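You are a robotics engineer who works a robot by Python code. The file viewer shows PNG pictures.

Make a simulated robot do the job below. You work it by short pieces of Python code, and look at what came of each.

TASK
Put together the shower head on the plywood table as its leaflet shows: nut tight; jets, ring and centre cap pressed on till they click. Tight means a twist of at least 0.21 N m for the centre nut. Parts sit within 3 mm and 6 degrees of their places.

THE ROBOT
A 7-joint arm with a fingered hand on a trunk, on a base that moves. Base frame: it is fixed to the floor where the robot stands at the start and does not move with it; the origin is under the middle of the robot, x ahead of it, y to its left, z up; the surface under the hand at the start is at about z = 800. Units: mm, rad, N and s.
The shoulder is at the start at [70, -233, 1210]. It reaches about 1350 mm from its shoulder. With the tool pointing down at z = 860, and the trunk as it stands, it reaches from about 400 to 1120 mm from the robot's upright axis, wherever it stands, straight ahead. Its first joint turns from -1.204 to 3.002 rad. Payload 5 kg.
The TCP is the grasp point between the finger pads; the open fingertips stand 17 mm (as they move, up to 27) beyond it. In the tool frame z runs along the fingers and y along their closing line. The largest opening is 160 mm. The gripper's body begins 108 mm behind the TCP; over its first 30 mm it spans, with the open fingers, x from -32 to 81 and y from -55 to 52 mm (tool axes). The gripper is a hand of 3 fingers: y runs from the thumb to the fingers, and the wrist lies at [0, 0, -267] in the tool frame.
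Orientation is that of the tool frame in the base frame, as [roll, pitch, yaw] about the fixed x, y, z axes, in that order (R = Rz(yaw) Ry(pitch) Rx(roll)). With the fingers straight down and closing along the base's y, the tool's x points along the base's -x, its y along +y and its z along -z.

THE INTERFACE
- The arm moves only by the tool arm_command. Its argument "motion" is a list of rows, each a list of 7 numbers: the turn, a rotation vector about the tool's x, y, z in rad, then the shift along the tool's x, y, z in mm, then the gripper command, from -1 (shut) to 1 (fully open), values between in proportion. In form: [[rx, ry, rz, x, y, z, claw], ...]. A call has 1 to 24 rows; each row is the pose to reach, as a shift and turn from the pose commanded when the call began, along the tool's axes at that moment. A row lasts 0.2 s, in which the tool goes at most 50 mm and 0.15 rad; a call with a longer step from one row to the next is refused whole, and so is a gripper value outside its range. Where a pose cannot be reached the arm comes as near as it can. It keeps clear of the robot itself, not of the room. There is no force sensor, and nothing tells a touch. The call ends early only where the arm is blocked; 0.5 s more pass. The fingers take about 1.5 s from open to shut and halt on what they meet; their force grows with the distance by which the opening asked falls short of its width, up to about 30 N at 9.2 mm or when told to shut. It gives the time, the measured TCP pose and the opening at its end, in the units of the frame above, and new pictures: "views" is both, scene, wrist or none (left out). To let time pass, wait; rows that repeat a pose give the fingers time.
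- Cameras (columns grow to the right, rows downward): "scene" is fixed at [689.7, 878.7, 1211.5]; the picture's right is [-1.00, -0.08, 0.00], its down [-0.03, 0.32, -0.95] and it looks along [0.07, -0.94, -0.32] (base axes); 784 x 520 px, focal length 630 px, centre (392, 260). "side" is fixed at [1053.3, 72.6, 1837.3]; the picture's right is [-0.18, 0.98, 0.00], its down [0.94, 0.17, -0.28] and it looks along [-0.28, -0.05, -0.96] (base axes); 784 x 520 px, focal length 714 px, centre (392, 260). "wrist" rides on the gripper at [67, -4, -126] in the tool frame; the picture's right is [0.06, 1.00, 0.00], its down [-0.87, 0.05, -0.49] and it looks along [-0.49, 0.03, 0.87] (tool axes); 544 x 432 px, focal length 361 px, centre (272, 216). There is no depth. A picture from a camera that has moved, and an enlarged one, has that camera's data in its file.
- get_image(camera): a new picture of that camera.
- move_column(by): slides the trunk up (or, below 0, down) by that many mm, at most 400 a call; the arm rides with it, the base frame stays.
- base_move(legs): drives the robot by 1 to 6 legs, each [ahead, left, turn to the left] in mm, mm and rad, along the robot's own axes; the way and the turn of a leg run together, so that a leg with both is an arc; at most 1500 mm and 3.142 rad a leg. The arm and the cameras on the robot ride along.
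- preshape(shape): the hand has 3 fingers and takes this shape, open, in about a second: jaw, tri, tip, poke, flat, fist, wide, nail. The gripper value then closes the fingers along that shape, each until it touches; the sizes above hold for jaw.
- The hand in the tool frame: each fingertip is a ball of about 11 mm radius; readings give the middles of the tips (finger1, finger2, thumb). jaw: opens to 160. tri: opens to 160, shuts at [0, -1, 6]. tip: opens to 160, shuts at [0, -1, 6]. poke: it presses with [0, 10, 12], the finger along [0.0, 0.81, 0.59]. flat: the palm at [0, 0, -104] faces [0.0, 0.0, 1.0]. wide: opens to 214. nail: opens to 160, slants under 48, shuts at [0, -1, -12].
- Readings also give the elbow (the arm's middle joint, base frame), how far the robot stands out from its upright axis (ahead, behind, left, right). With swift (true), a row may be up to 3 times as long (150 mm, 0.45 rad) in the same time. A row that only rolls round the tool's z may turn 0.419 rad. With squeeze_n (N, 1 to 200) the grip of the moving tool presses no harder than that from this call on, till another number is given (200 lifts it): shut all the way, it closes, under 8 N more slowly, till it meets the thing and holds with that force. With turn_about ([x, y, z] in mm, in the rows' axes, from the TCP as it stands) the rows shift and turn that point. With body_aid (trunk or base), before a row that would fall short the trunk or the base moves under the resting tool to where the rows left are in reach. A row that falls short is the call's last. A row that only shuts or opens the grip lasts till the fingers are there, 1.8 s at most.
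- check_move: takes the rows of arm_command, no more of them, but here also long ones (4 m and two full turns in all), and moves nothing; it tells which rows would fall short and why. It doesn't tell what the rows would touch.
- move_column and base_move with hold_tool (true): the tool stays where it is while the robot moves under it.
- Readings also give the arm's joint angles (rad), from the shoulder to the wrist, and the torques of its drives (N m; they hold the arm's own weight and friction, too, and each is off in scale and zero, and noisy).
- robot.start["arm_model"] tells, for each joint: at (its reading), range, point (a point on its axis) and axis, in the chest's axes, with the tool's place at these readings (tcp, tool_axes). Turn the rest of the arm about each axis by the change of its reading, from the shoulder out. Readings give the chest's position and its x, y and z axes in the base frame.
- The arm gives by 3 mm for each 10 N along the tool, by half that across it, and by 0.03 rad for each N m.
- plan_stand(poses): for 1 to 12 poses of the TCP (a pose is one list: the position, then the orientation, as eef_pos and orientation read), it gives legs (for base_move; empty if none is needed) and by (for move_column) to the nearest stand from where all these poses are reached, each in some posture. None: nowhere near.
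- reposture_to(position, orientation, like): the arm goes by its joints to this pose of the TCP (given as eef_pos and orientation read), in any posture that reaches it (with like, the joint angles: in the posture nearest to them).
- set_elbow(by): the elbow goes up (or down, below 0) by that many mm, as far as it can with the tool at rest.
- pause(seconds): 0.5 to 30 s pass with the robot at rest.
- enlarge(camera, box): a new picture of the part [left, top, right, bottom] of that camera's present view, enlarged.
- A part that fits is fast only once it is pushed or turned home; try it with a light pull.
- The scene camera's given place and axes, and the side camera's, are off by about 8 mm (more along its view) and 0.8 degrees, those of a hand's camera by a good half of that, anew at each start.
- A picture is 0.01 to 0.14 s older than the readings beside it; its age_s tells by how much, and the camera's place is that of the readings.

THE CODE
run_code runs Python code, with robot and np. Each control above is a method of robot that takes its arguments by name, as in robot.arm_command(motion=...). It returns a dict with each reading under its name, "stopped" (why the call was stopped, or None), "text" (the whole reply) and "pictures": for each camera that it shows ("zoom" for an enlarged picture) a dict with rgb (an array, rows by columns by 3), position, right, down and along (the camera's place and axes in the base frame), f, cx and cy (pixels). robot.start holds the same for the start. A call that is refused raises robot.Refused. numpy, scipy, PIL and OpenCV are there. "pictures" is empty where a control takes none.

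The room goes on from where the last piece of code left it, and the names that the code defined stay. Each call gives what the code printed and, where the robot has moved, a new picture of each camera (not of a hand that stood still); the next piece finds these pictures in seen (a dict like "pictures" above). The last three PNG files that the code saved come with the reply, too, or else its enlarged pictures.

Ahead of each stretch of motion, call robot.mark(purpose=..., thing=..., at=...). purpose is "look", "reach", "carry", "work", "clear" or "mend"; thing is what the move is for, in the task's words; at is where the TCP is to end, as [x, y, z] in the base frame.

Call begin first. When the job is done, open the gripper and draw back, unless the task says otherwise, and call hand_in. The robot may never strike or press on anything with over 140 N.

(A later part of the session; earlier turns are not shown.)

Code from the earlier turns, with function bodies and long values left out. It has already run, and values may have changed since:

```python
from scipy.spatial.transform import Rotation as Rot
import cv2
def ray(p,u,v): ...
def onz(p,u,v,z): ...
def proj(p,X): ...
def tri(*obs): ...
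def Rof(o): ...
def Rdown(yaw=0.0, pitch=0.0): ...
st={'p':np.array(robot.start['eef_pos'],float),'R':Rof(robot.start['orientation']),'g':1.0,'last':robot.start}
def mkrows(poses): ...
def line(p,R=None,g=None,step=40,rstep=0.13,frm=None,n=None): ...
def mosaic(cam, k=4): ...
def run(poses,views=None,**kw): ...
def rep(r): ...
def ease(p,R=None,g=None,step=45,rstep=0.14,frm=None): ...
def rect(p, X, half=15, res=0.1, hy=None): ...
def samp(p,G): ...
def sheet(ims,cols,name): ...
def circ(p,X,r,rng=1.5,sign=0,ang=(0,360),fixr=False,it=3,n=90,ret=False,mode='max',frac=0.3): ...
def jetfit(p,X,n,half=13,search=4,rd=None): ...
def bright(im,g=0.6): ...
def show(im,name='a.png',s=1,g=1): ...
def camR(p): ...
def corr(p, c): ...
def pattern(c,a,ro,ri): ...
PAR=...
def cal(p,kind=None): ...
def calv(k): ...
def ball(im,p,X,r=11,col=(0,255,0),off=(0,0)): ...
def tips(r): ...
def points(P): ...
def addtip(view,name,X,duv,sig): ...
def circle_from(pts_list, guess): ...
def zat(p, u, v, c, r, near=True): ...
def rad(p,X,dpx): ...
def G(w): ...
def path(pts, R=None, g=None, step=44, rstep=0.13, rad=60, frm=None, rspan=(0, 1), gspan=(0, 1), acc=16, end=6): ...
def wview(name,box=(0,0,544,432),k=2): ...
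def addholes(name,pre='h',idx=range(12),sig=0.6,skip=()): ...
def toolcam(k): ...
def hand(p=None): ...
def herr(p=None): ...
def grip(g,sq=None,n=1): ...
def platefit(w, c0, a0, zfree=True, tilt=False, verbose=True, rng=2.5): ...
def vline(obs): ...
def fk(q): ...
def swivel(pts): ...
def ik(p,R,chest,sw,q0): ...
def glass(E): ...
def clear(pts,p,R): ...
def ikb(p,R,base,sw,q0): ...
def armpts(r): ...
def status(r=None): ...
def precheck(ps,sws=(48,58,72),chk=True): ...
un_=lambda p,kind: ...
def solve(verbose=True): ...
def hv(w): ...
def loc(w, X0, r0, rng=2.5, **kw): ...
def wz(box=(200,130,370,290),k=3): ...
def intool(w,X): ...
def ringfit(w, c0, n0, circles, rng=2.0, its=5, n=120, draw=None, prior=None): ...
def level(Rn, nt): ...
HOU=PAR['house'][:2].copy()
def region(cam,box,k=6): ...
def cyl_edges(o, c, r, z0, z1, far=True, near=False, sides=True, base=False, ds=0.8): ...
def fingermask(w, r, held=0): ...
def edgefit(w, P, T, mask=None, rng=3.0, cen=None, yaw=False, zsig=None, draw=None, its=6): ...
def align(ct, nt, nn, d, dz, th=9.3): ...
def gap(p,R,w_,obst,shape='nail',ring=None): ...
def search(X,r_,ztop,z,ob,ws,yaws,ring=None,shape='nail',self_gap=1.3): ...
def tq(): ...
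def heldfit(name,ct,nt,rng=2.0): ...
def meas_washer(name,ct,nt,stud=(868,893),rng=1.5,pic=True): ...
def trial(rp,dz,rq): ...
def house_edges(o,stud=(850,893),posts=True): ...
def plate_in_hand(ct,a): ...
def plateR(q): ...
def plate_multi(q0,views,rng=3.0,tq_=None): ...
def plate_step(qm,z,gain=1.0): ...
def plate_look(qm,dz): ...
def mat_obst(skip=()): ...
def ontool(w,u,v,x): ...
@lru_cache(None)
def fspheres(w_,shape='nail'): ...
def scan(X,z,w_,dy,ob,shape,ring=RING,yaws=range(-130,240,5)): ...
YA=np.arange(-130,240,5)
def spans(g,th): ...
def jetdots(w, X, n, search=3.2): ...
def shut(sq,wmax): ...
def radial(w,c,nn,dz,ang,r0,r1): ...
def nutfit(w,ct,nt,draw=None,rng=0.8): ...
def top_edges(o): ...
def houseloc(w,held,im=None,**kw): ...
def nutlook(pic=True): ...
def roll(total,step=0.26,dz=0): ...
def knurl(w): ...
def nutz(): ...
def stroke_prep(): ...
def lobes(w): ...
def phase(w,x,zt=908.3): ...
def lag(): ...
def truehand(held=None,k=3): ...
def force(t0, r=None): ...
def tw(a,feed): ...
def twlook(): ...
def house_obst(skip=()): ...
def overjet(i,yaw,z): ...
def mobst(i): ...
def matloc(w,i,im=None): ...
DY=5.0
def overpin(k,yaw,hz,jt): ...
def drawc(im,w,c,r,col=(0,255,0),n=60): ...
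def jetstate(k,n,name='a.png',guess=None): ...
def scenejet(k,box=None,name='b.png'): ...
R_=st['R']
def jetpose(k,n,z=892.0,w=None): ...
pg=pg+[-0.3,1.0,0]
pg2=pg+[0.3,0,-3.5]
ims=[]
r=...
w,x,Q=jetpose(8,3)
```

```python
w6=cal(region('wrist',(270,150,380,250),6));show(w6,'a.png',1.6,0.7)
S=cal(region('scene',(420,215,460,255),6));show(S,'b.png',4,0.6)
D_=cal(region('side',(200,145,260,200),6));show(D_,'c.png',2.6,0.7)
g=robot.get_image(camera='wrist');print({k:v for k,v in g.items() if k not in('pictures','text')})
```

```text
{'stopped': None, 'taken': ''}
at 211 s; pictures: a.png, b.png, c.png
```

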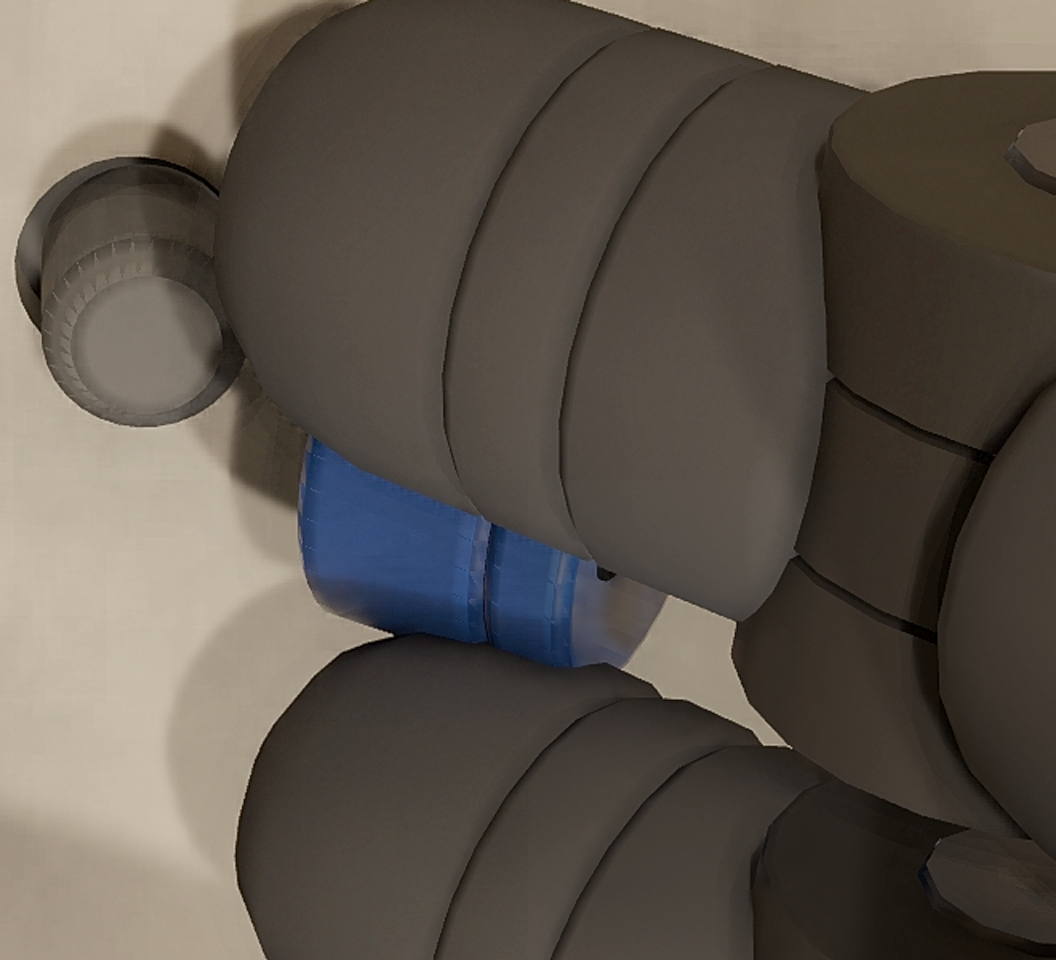

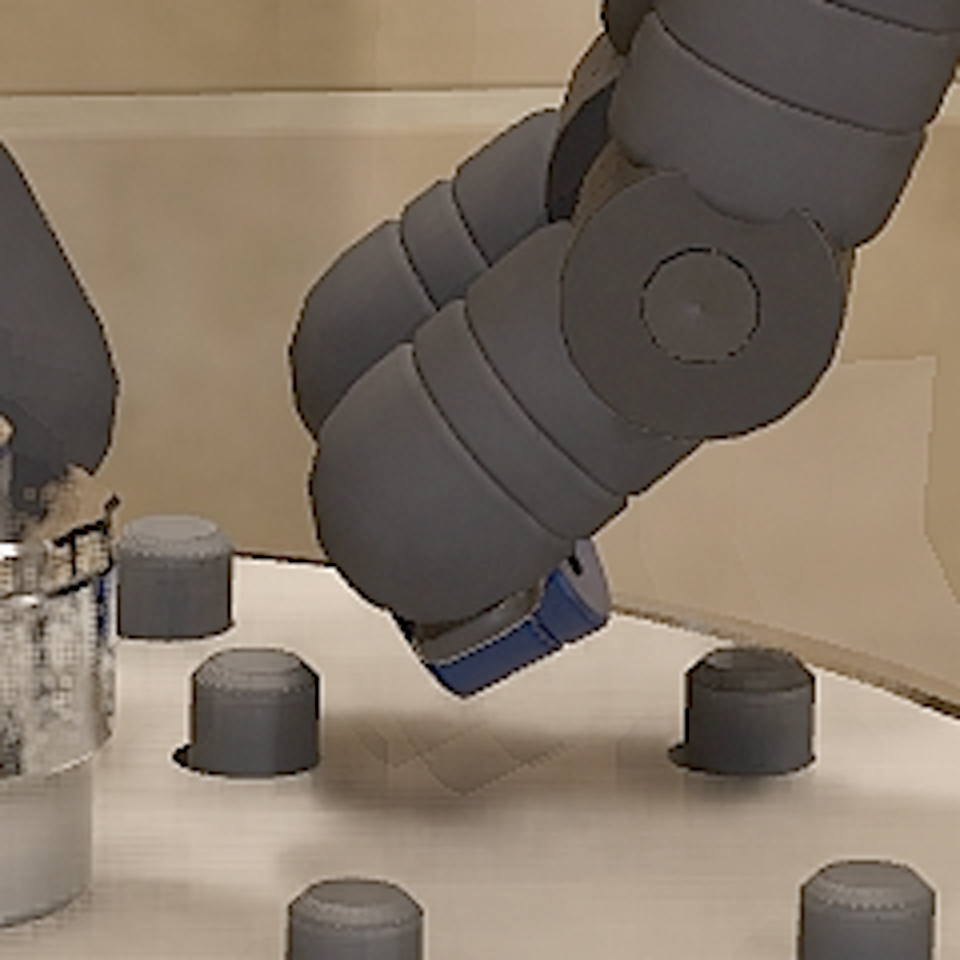

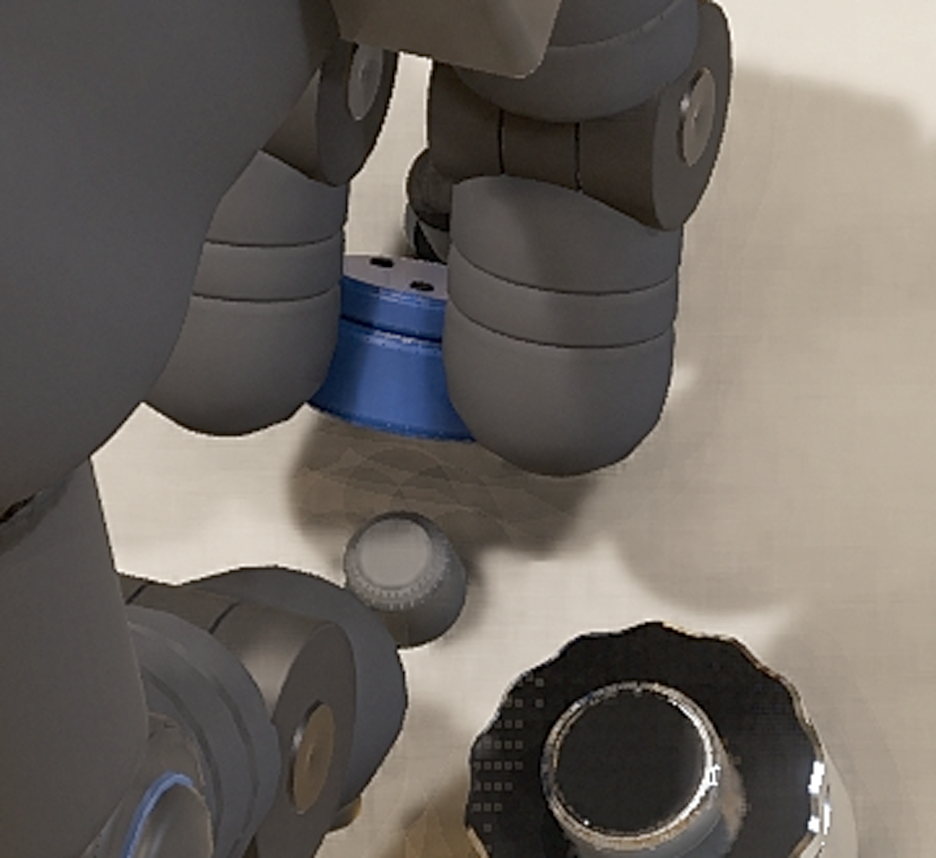

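```python
p0=st['p'].copy();R_=st['R']
ps=[(p0+[0,0,5],R_,G(15))]
for wv in (22,33,46,60,74,88,101,112,120):
    ps.append((p0+[0,0,9]-R_@[0,(wv-15)/2,0],R_,G(wv)))
robot.mark(purpose='mend',thing='blue jet',at=[float(v) for v in ps[-1][0]])
if precheck(ps):
    r=run(ps+[ps[-1]],squeeze_n=200);print(r['fingertips'])
    S=cal(region('scene',(415,205,465,255),6));show(S,'b.png',3.3,0.6)
    w6=cal(region('wrist',(370,130,520,270),4));show(w6,'a.png',1.6,0.7)
```

```text
10 rows; min clear glass/board [[141.0, 174.0], [133.0, 174.0], [111.0, 174.0]] every row is in reach
t 213.8 pos [768.6, -235.5, 922.4] err [ 1.21 -0.73  1.9 ] rerr(mrad) [-5.02 -0.33  0.16] w 122.5
[[14.7, 72.8, 6.6], [-14.4, 69.8, 6.1], [-0.9, -71.2, 5.1]]
at 214 s; pictures: scene, wrist, side, b.png, a.png
```

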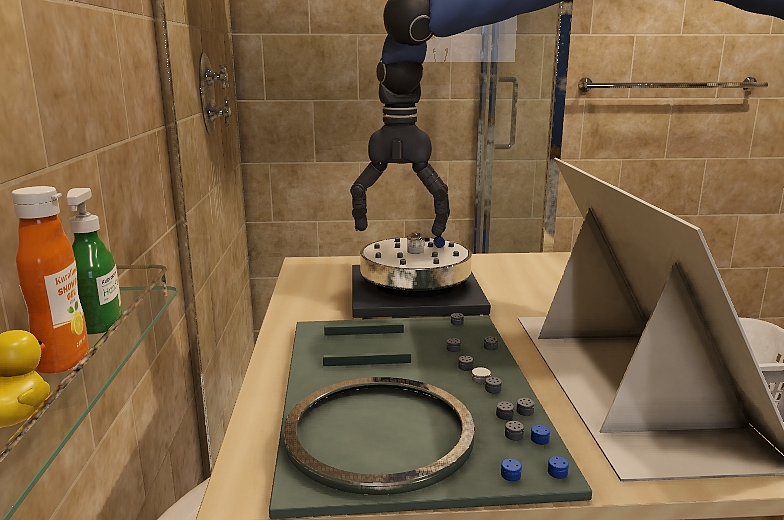

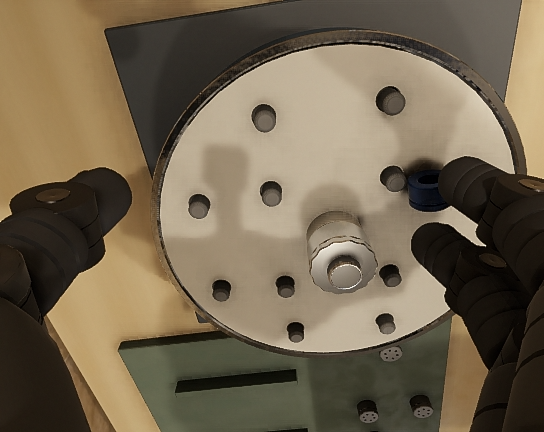

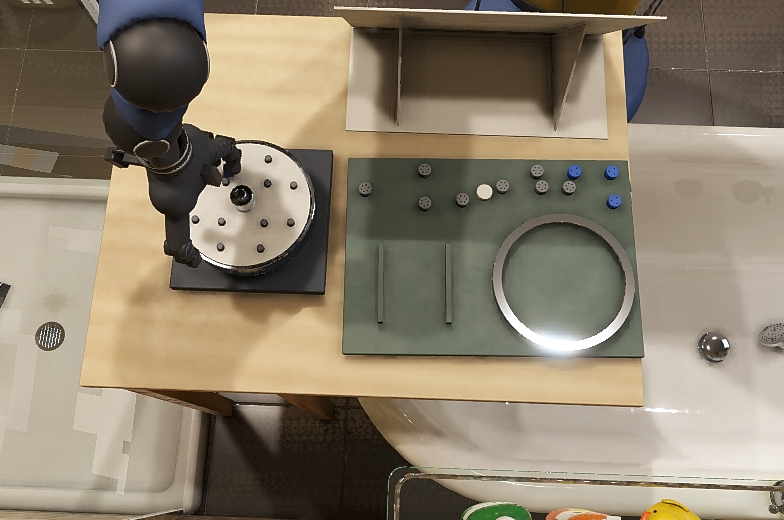

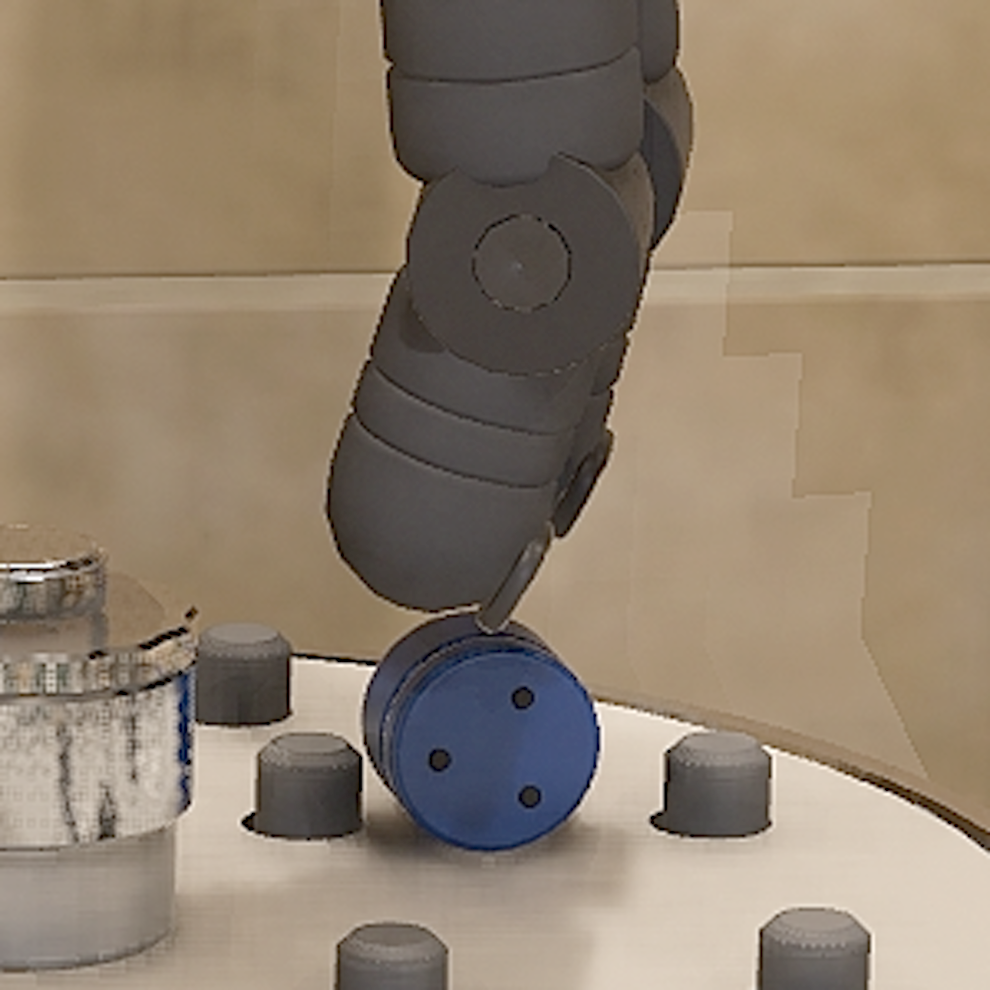

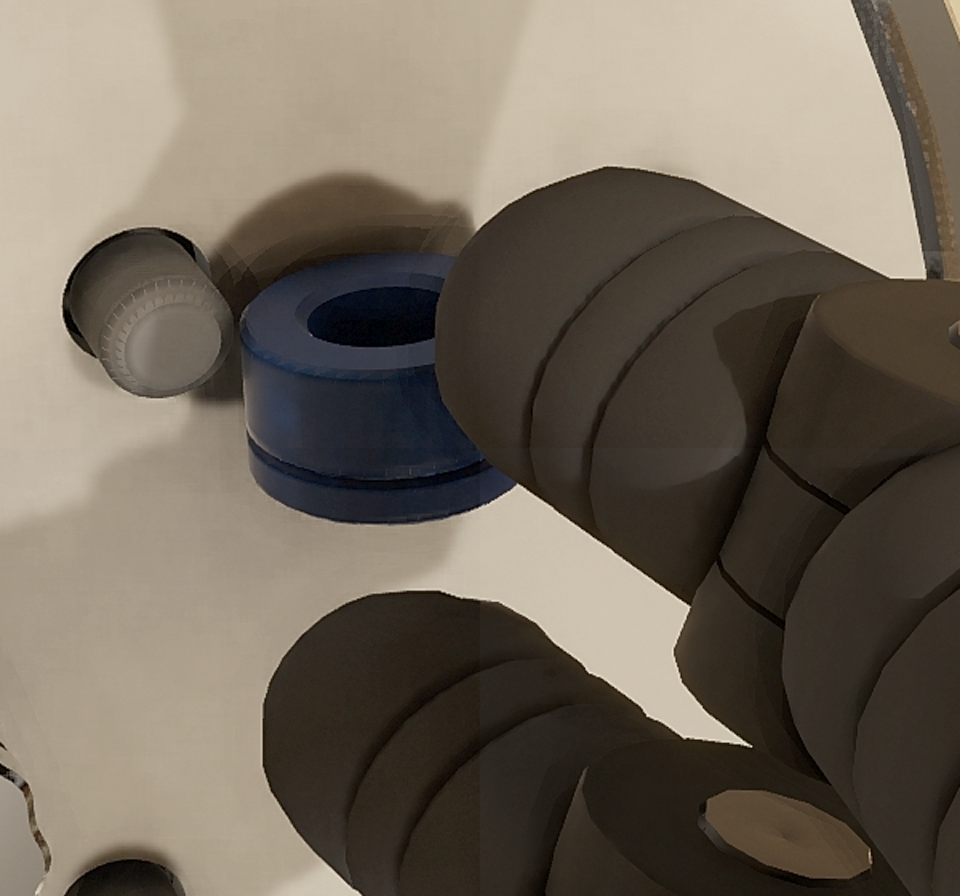

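```python
w=cal(region('wrist',(130,20,520,370),3));mk=fingermask(w,st['last'])
x,e,n_=edgefit(w,*top_edges(w['position']),mask=mk,cen=PAR['house'][:3],yaw=True);print(x,e,n_,'hand-cmd',hv(w)[0]-x[:3]-st['p'])
def circ3(c,ax,r,n=60):
    a=np.cross(ax,[0.01,0.02,1]);a/=np.linalg.norm(a);b=np.cross(ax,a);th=np.linspace(0,2*np.pi,n,endpoint=False)
    return c+r*(np.cos(th)[:,None]*a+np.sin(th)[:,None]*b)
def dots(im,p,P,col=(0,255,0)):
    for u in proj(p,P)-0.5: cv2.circle(im,tuple(np.round(u*16).astype(int)),16,col,-1,cv2.LINE_AA,4)
def scaled(p,s,g=0.7):
    q=dict(p);q.update(rgb=cv2.resize(bright(p['rgb'],g),None,fx=s,fy=s,interpolation=cv2.INTER_CUBIC),f=p['f']*s,cx=p['cx']*s,cy=p['cy']*s);return q
W=scaled(cal(region('wrist',(385,150,465,230),6)),2,0.6);S=scaled(cal(region('scene',(420,225,460,255),6)),4,0.6)
# hole face's centre in the wrist picture (hand-picked), top face's centre in the scene picture
w16=scaled(w6,1.6);Hc=onz(w16,385,316,888+x[2])-x[:3];print('hole face',Hc)
S33=scaled(cal(region('scene',(415,205,465,255),6)),3.3);o,d=ray(S33,497,751);print('top face ray at y',[(o+d*(y-o[1])/d[1]).round(1) for y in (-224,-227)])
```

```text
[-1.12 -1.55  1.58 -0.15] 0.016267794384888207 381 hand-cmd [-0.06 -0.13 -0.42]
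hole face [ 694.98 -236.65  888.  ]
top face ray at y [array([ 692.3, -224. ,  889.1]), array([ 692.3, -227. ,  888.3])]
at 214 s; pictures: 1600_zoom.png, 1602_zoom.png, 1604_zoom.png
```

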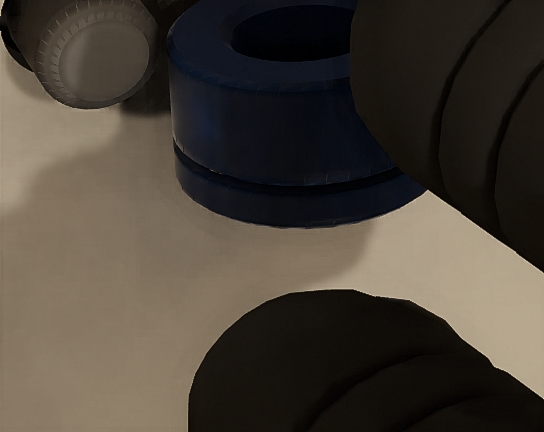

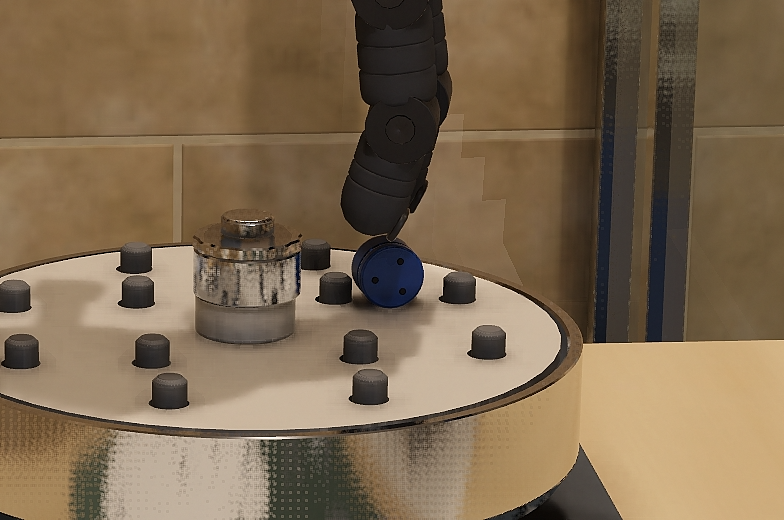

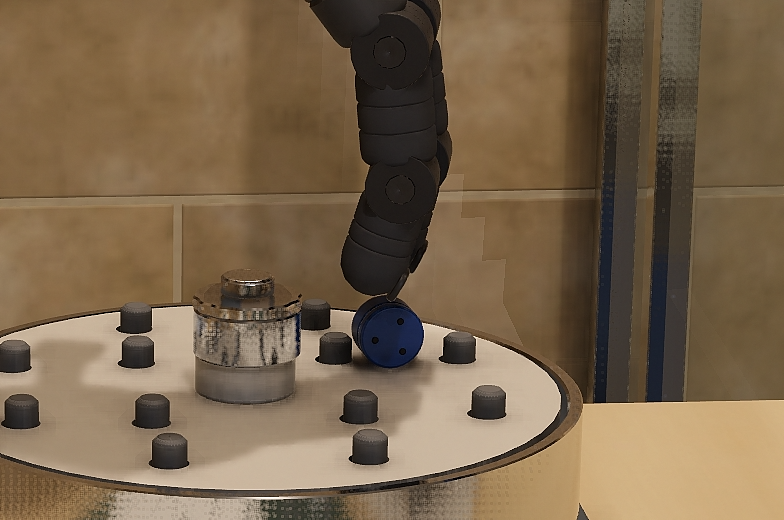

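```python
ax=np.array([np.cos(np.radians(102)),np.sin(np.radians(102)),0]);Hc=np.array([695.1,-236.9,888.]);Tc=Hc+13.5*ax
for p,sh in ((W,x[:3]),(S,np.array([0,0,0.8]))):
    im=p['rgb'].copy()
    dots(im,p,circ3(Hc+0.5*ax,ax,10)+sh);dots(im,p,circ3(Tc-0.7*ax,ax,10)+sh,(255,255,0));dots(im,p,circ3(Hc,ax,6.3)+sh,(255,0,0))
    h,R=hv(w)
    for tp in ([15,71.5,6],[-15,71,6]):
        c=h-x[:3]+R@tp+sh*(p is W);d=c-p['position'];dots(im,p,circ3(c,d/np.linalg.norm(d),10),(0,255,255))
    show(im,'a.png' if p is W else 'b.png')
```

```text
at 214 s; pictures: a.png, b.png
```

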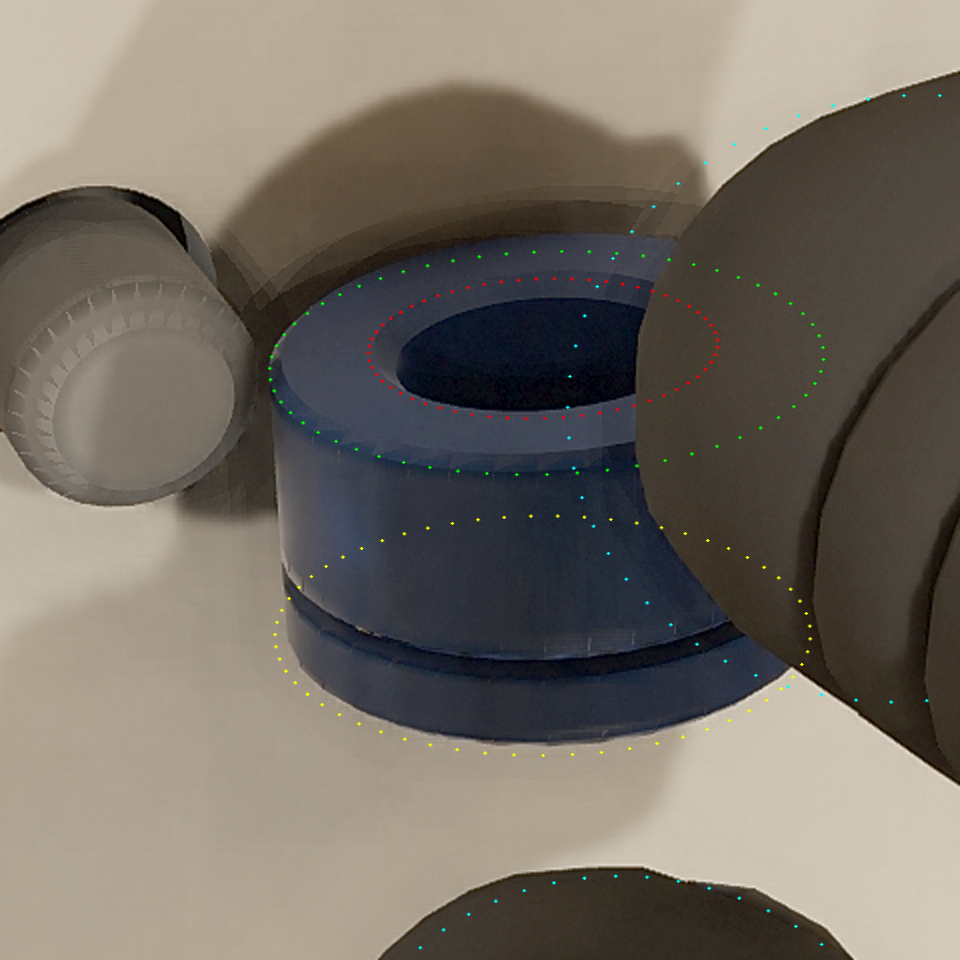

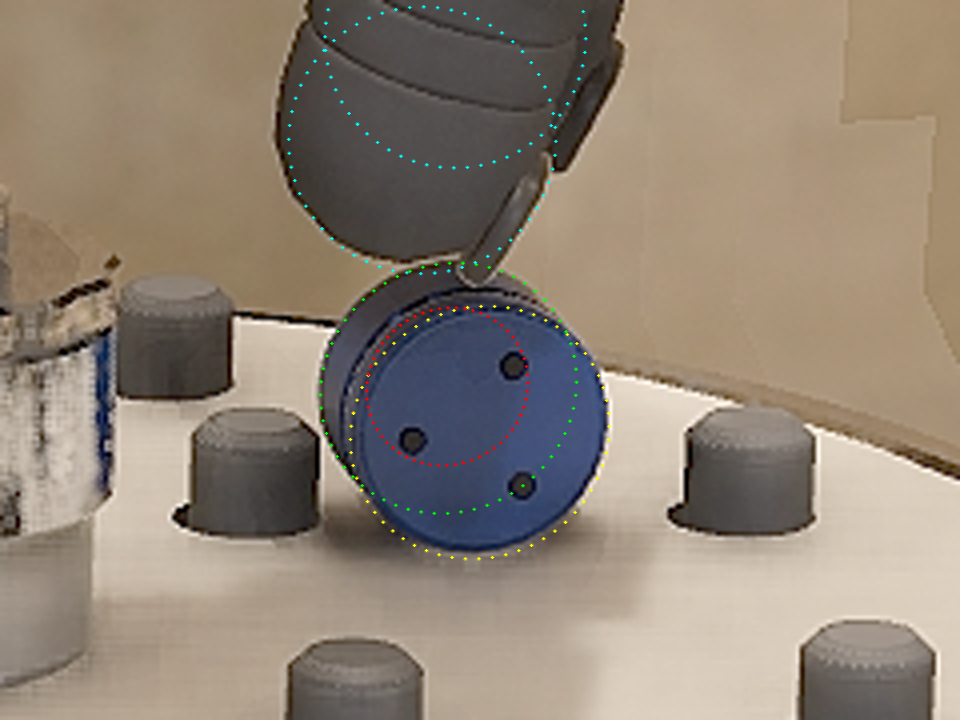

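```python
ax=np.array([np.cos(np.radians(103)),np.sin(np.radians(103)),0]);PV=np.array([695.1,-237.2,878.]);Ry=Rdown(103);F1=np.array([15,72.5,6.])
def fp(s,z): return PV+s*ax+[0,0,z]-Ry@F1
ps=path([fp(28.5,37),fp(28.5,18)],Ry,None,step=14,rad=10,acc=7,end=3,rspan=(0,0.7))
print([np.round(p[0]+p[1]@F1).tolist() for p in ps])
robot.mark(purpose='mend',thing='blue jet',at=[float(v) for v in fp(0,29)])
if precheck(ps):
    r=run(ps);print(r['fingertips'])
    w=cal(region('wrist',(130,20,540,370),3));mk=fingermask(w,st['last'])
    x,e,n_=edgefit(w,*top_edges(w['position']),mask=mk,cen=PAR['house'][:3],yaw=True);h,R=hv(w);print(x,e,n_,'hand-cmd',h-x[:3]-st['p'])
    c=h-x[:3]+R@F1-PV;print('ball s,lat,z',c@ax,np.cross(ax,c)[2],c[2])
    W=scaled(cal(region('wrist',(400,100,530,230),4)),1.8,0.6);im=W['rgb'].copy()
    dots(im,W,circ3(PV+[0,0,10],ax,10)+x[:3]);dots(im,W,circ3(PV+[0,0,10]+13*ax,ax,10)+x[:3],(255,255,0));c=h+R@F1;d=c-W['position'];dots(im,W,circ3(c,d/np.linalg.norm(d),10),(0,255,255));show(im,'a.png')
    S=scaled(cal(region('scene',(420,220,465,258),6)),3.5,0.6);show(S,'b.png')
```

```text
[[693.0, -242.0, 915.0], [692.0, -234.0, 915.0], [691.0, -226.0, 915.0], [690.0, -218.0, 915.0], [689.0, -210.0, 908.0], [689.0, -209.0, 899.0], [689.0, -209.0, 896.0]]
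7 rows; min clear glass/board [[147.0, 187.0], [140.0, 187.0], [119.0, 187.0]] every row is in reach
t 215.7 pos [756.4, -178.8, 903.4] err [ 0.44 -0.29  1.4 ] rerr(mrad) [-3.28  0.87  1.9 ] w 121.1
[[15.1, 70.7, 6.2], [-14.4, 69.8, 6.1], [-0.9, -71.2, 5.1]]
[-2.14 -1.49  1.84 -0.14] 0.0035238720582528747 346 hand-cmd [ 0.22 -0.09 -0.34]
ball s,lat,z 28.184028232795377 -0.2212000062963666 17.716337400466045
at 216 s; pictures: scene, wrist, side, a.png, b.png
```

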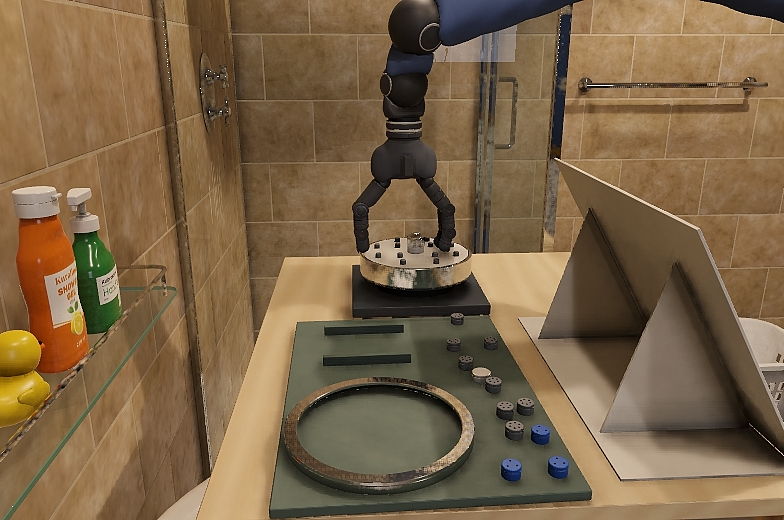

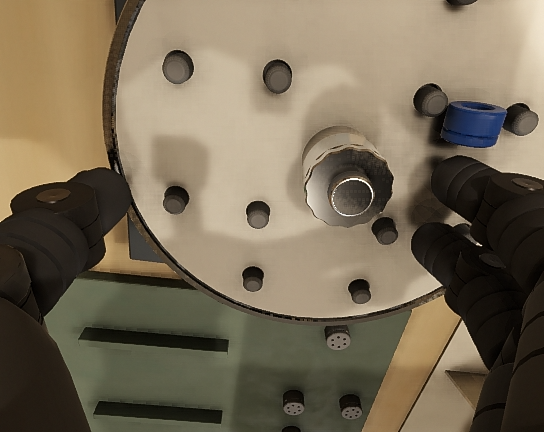

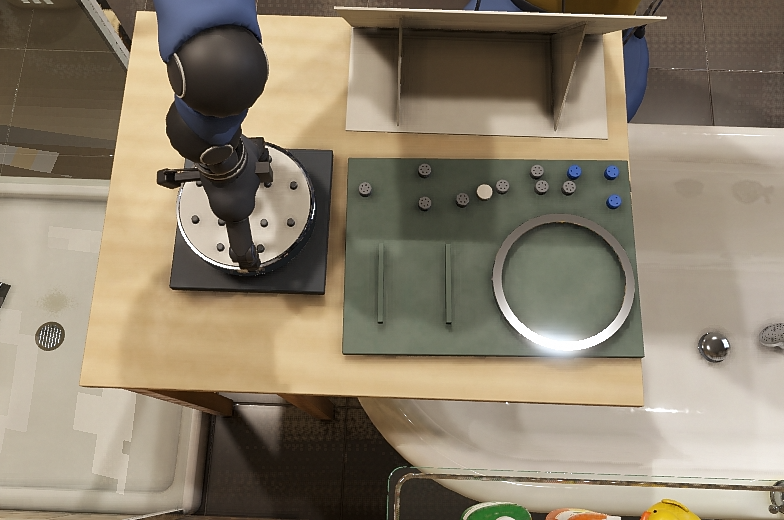

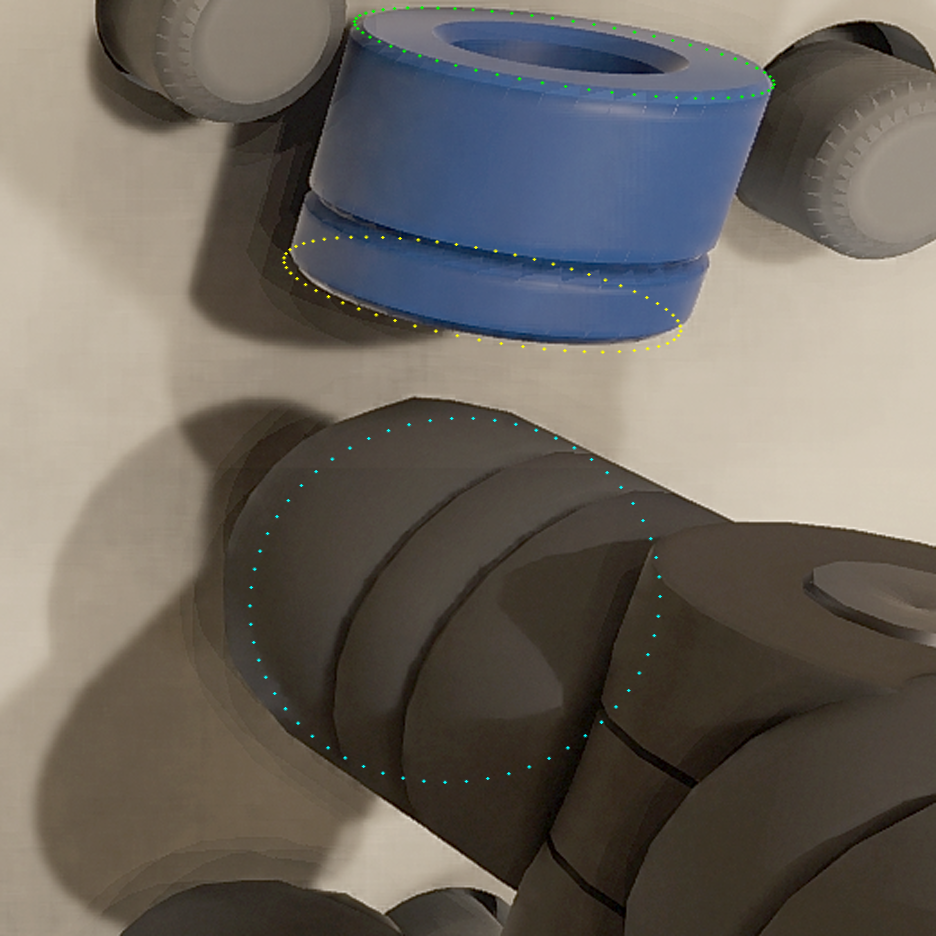

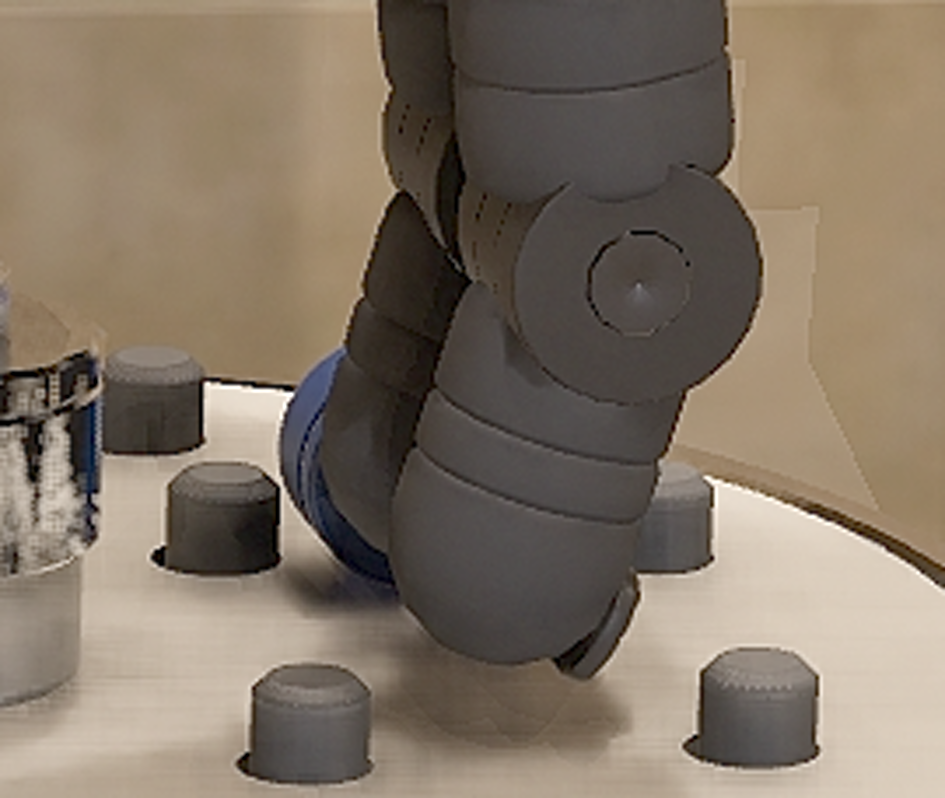

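```python
ax=np.array([np.cos(np.radians(105.5)),np.sin(np.radians(105.5)),0]);F1=np.array([15,71.4,6.])
ps=[(fp(s,z),Ry,G(120)) for s,z in ((25.5,18),(22.5,19),(19,22.3),(15,25),(10.5,27),(6,28.3),(2,29),(-1,30),(-2,33))]
r=run(ps)
W=scaled(cal(region('wrist',(370,90,530,230),4)),1.5,0.6);show(W,'a.png')
S=scaled(cal(region('scene',(410,215,465,258),6)),3,0.6);show(S,'b.png')
```

```text
t 218.0 pos [762.1, -209.3, 919.9] err [ 0.27 -0.85  2.9 ] rerr(mrad) [-3.28  0.87  1.9 ] w 121.1
at 218 s; pictures: scene, wrist, side, a.png, b.png
```

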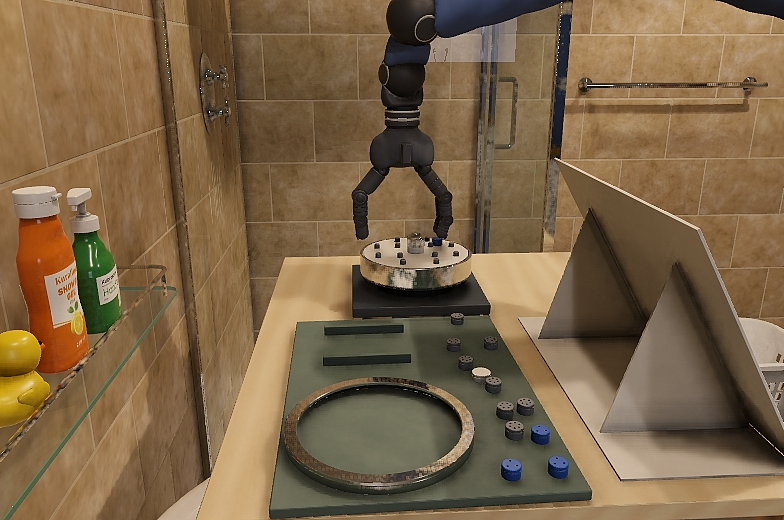

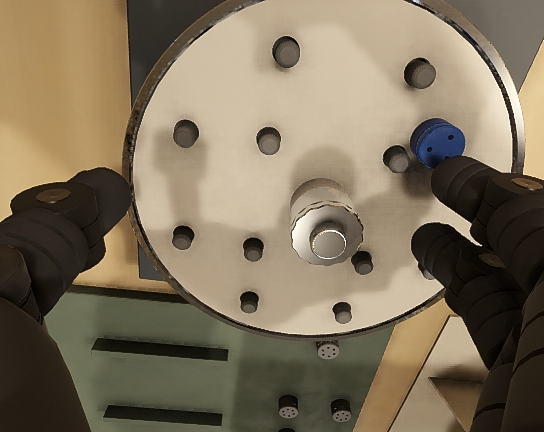

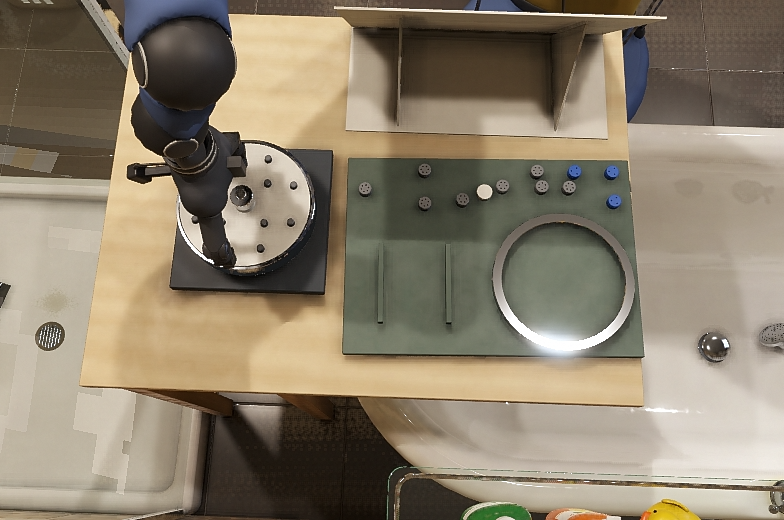

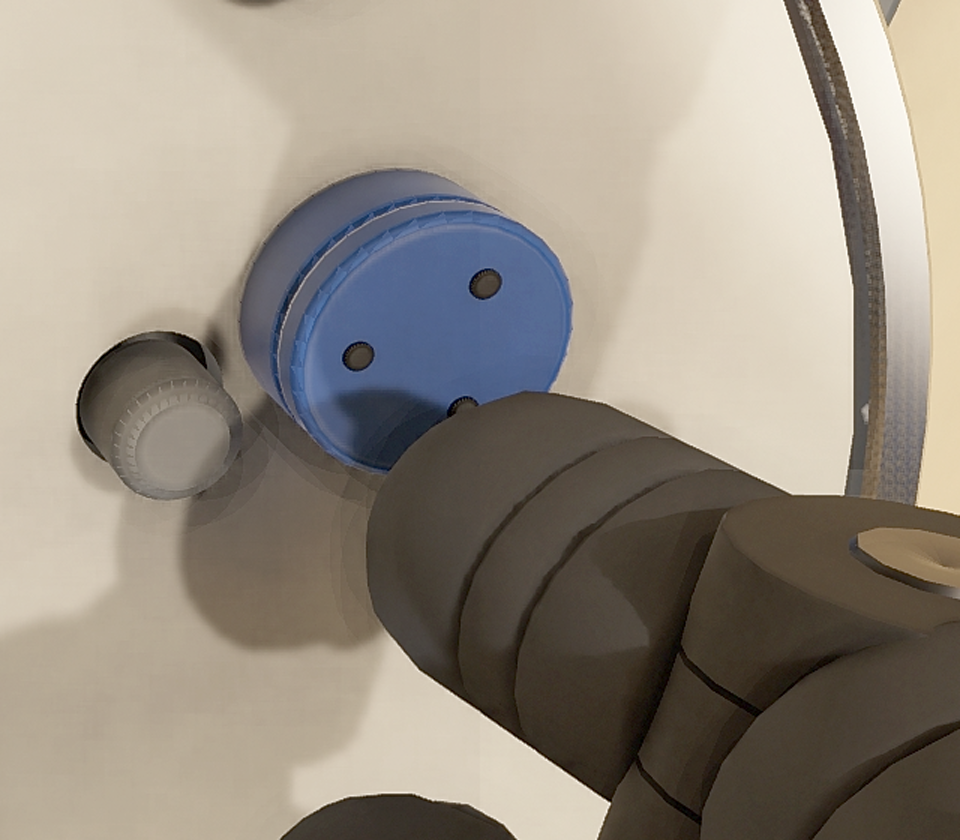

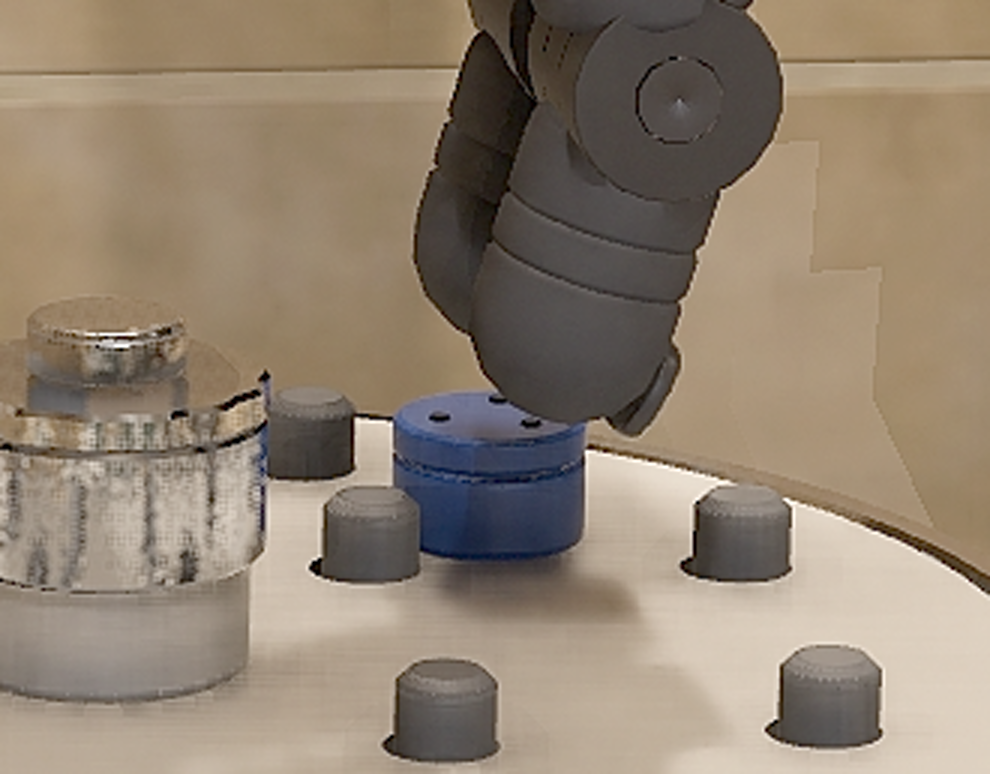

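```python
w=cal(region('wrist',(130,20,540,370),3));mk=fingermask(w,st['last'])
x,e,n_=edgefit(w,*top_edges(w['position']),mask=mk,cen=PAR['house'][:3],yaw=True)
P,T=cyl_edges(w['position'],np.array([697,-247.])+x[:2],10,878.5+x[2],890.8+x[2],base=True)
y,e,n_=edgefit(w,P,T,mask=mk,zsig=0.1,rng=4);JX=np.array([697,-247,891.5])+y[:3];print(JX,e,n_)
for w_ in (14,18):
    g=scan(JX,895.5,w_,DY,house_obst(),'tri',None);print(w_,' '.join('%d:%.0f'%(a,b) for a,b in zip(YA,g) if b>-0.5))
```

```text
[ 697.63 -246.49  891.49] 0.059627254078517364 71
14 -45:1 -40:1 70:1 75:3 80:1 85:-0 200:1 205:2 210:2 215:0
18 -40:0 70:1 75:2 80:0 205:1 210:2 215:0
at 218 s; pictures: 1639_zoom.png, 1640_zoom.png, 1641_zoom.png
```

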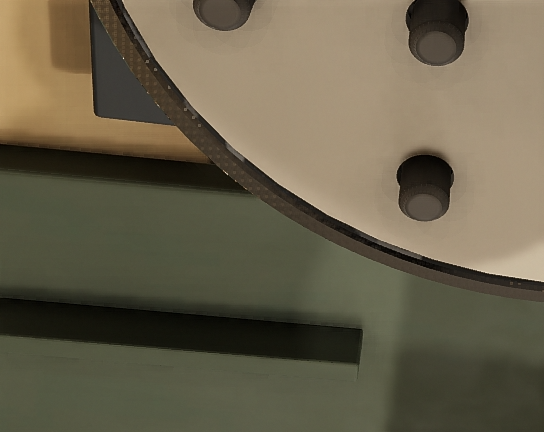

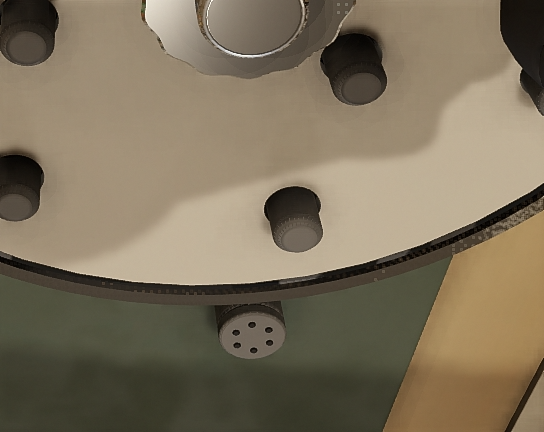

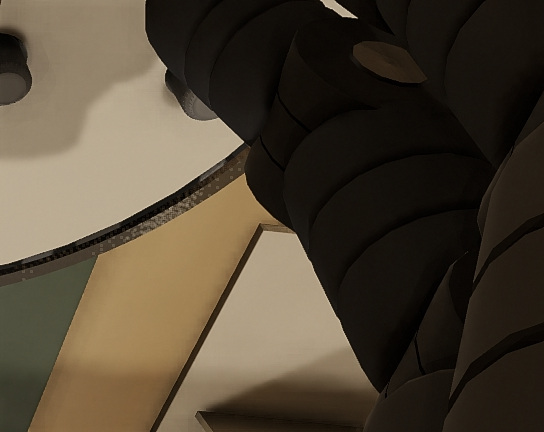

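```python
R1=Rdown(75);p1=np.r_[JX[:2],914]-R1@[0,DY,0]
ps=path([np.r_[st['p'][:2],946],np.r_[p1[:2],946],p1],R1,G(17),step=13,rad=22,rspan=(0.1,0.8),gspan=(0.15,0.75),acc=10,end=5)
print([np.round(np.r_[p[0],(p[2]+1)*80]).tolist() for p in ps]);print('gaps',[round(gap(p,R,(g+1)*80,house_obst()+[(JX,10,891.5)],'tri')) for p,R,g in ps])
robot.mark(purpose='mend',thing='blue jet',at=[float(v) for v in p1-[0,0,18]])
def hloc(held=0):
    w=cal(region('wrist',(70,0,470,330),3));mk=fingermask(w,st['last'],held)
    x,e,n_=edgefit(w,*top_edges(w['position']),mask=mk,cen=PAR['house'][:3],yaw=True)
    un=lambda X:np.r_[HOU,0]+Rot.from_rotvec([0,0,-x[3]/100]).apply(X-x[:3]-np.r_[HOU,0])
    return w,x,un,(e,n_)
if precheck(ps):
    r=run(ps);print(r['fingertips'])
    w,x,un,e=hloc((np.array([0,5,28.]),14));C_,rd,ph,sc=jetdots(w,JX+x[:3],3);jt=intool(w,C_);print(e,'jet',un(C_),'in tool',jt,rd,'hand-cmd',un(hv(w)[0])-st['p']);show(w['rgb'][300:800,400:900],'a.png',1.5)
```

```text
[[762.0, -209.0, 927.0, 120.0], [759.0, -211.0, 939.0, 113.0], [750.0, -216.0, 945.0, 94.0], [739.0, -223.0, 946.0, 75.0], [729.0, -230.0, 946.0, 56.0], [718.0, -237.0, 946.0, 38.0], [708.0, -244.0, 942.0, 19.0], [703.0, -247.0, 931.0, 17.0], [702.0, -248.0, 919.0, 17.0], [702.0, -248.0, 914.0, 17.0]]
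gaps [18, 28, 31, 32, 33, 32, 33, 24, 13, 9]
10 rows; min clear glass/board [[142.0, 162.0], [128.0, 162.0], [106.0, 162.0]] every row is in reach
t 220.4 pos [701.5, -247.9, 916.4] err [-0.96 -0.11  2.4 ] rerr(mrad) [ 3.   -0.38  0.6 ] w 18.5
[[14.3, 15.9, 5.2], [-15.6, 16.6, 5.3], [-0.5, -19.9, 4.1]]
(0.010213403124938026, 145) jet [ 697.93 -246.63  891.49] in tool [-0.8   3.   22.13] 5.507532600686969 hand-cmd [-1.88 -0.41 -0.37]
at 220 s; pictures: scene, wrist, side, a.png
```

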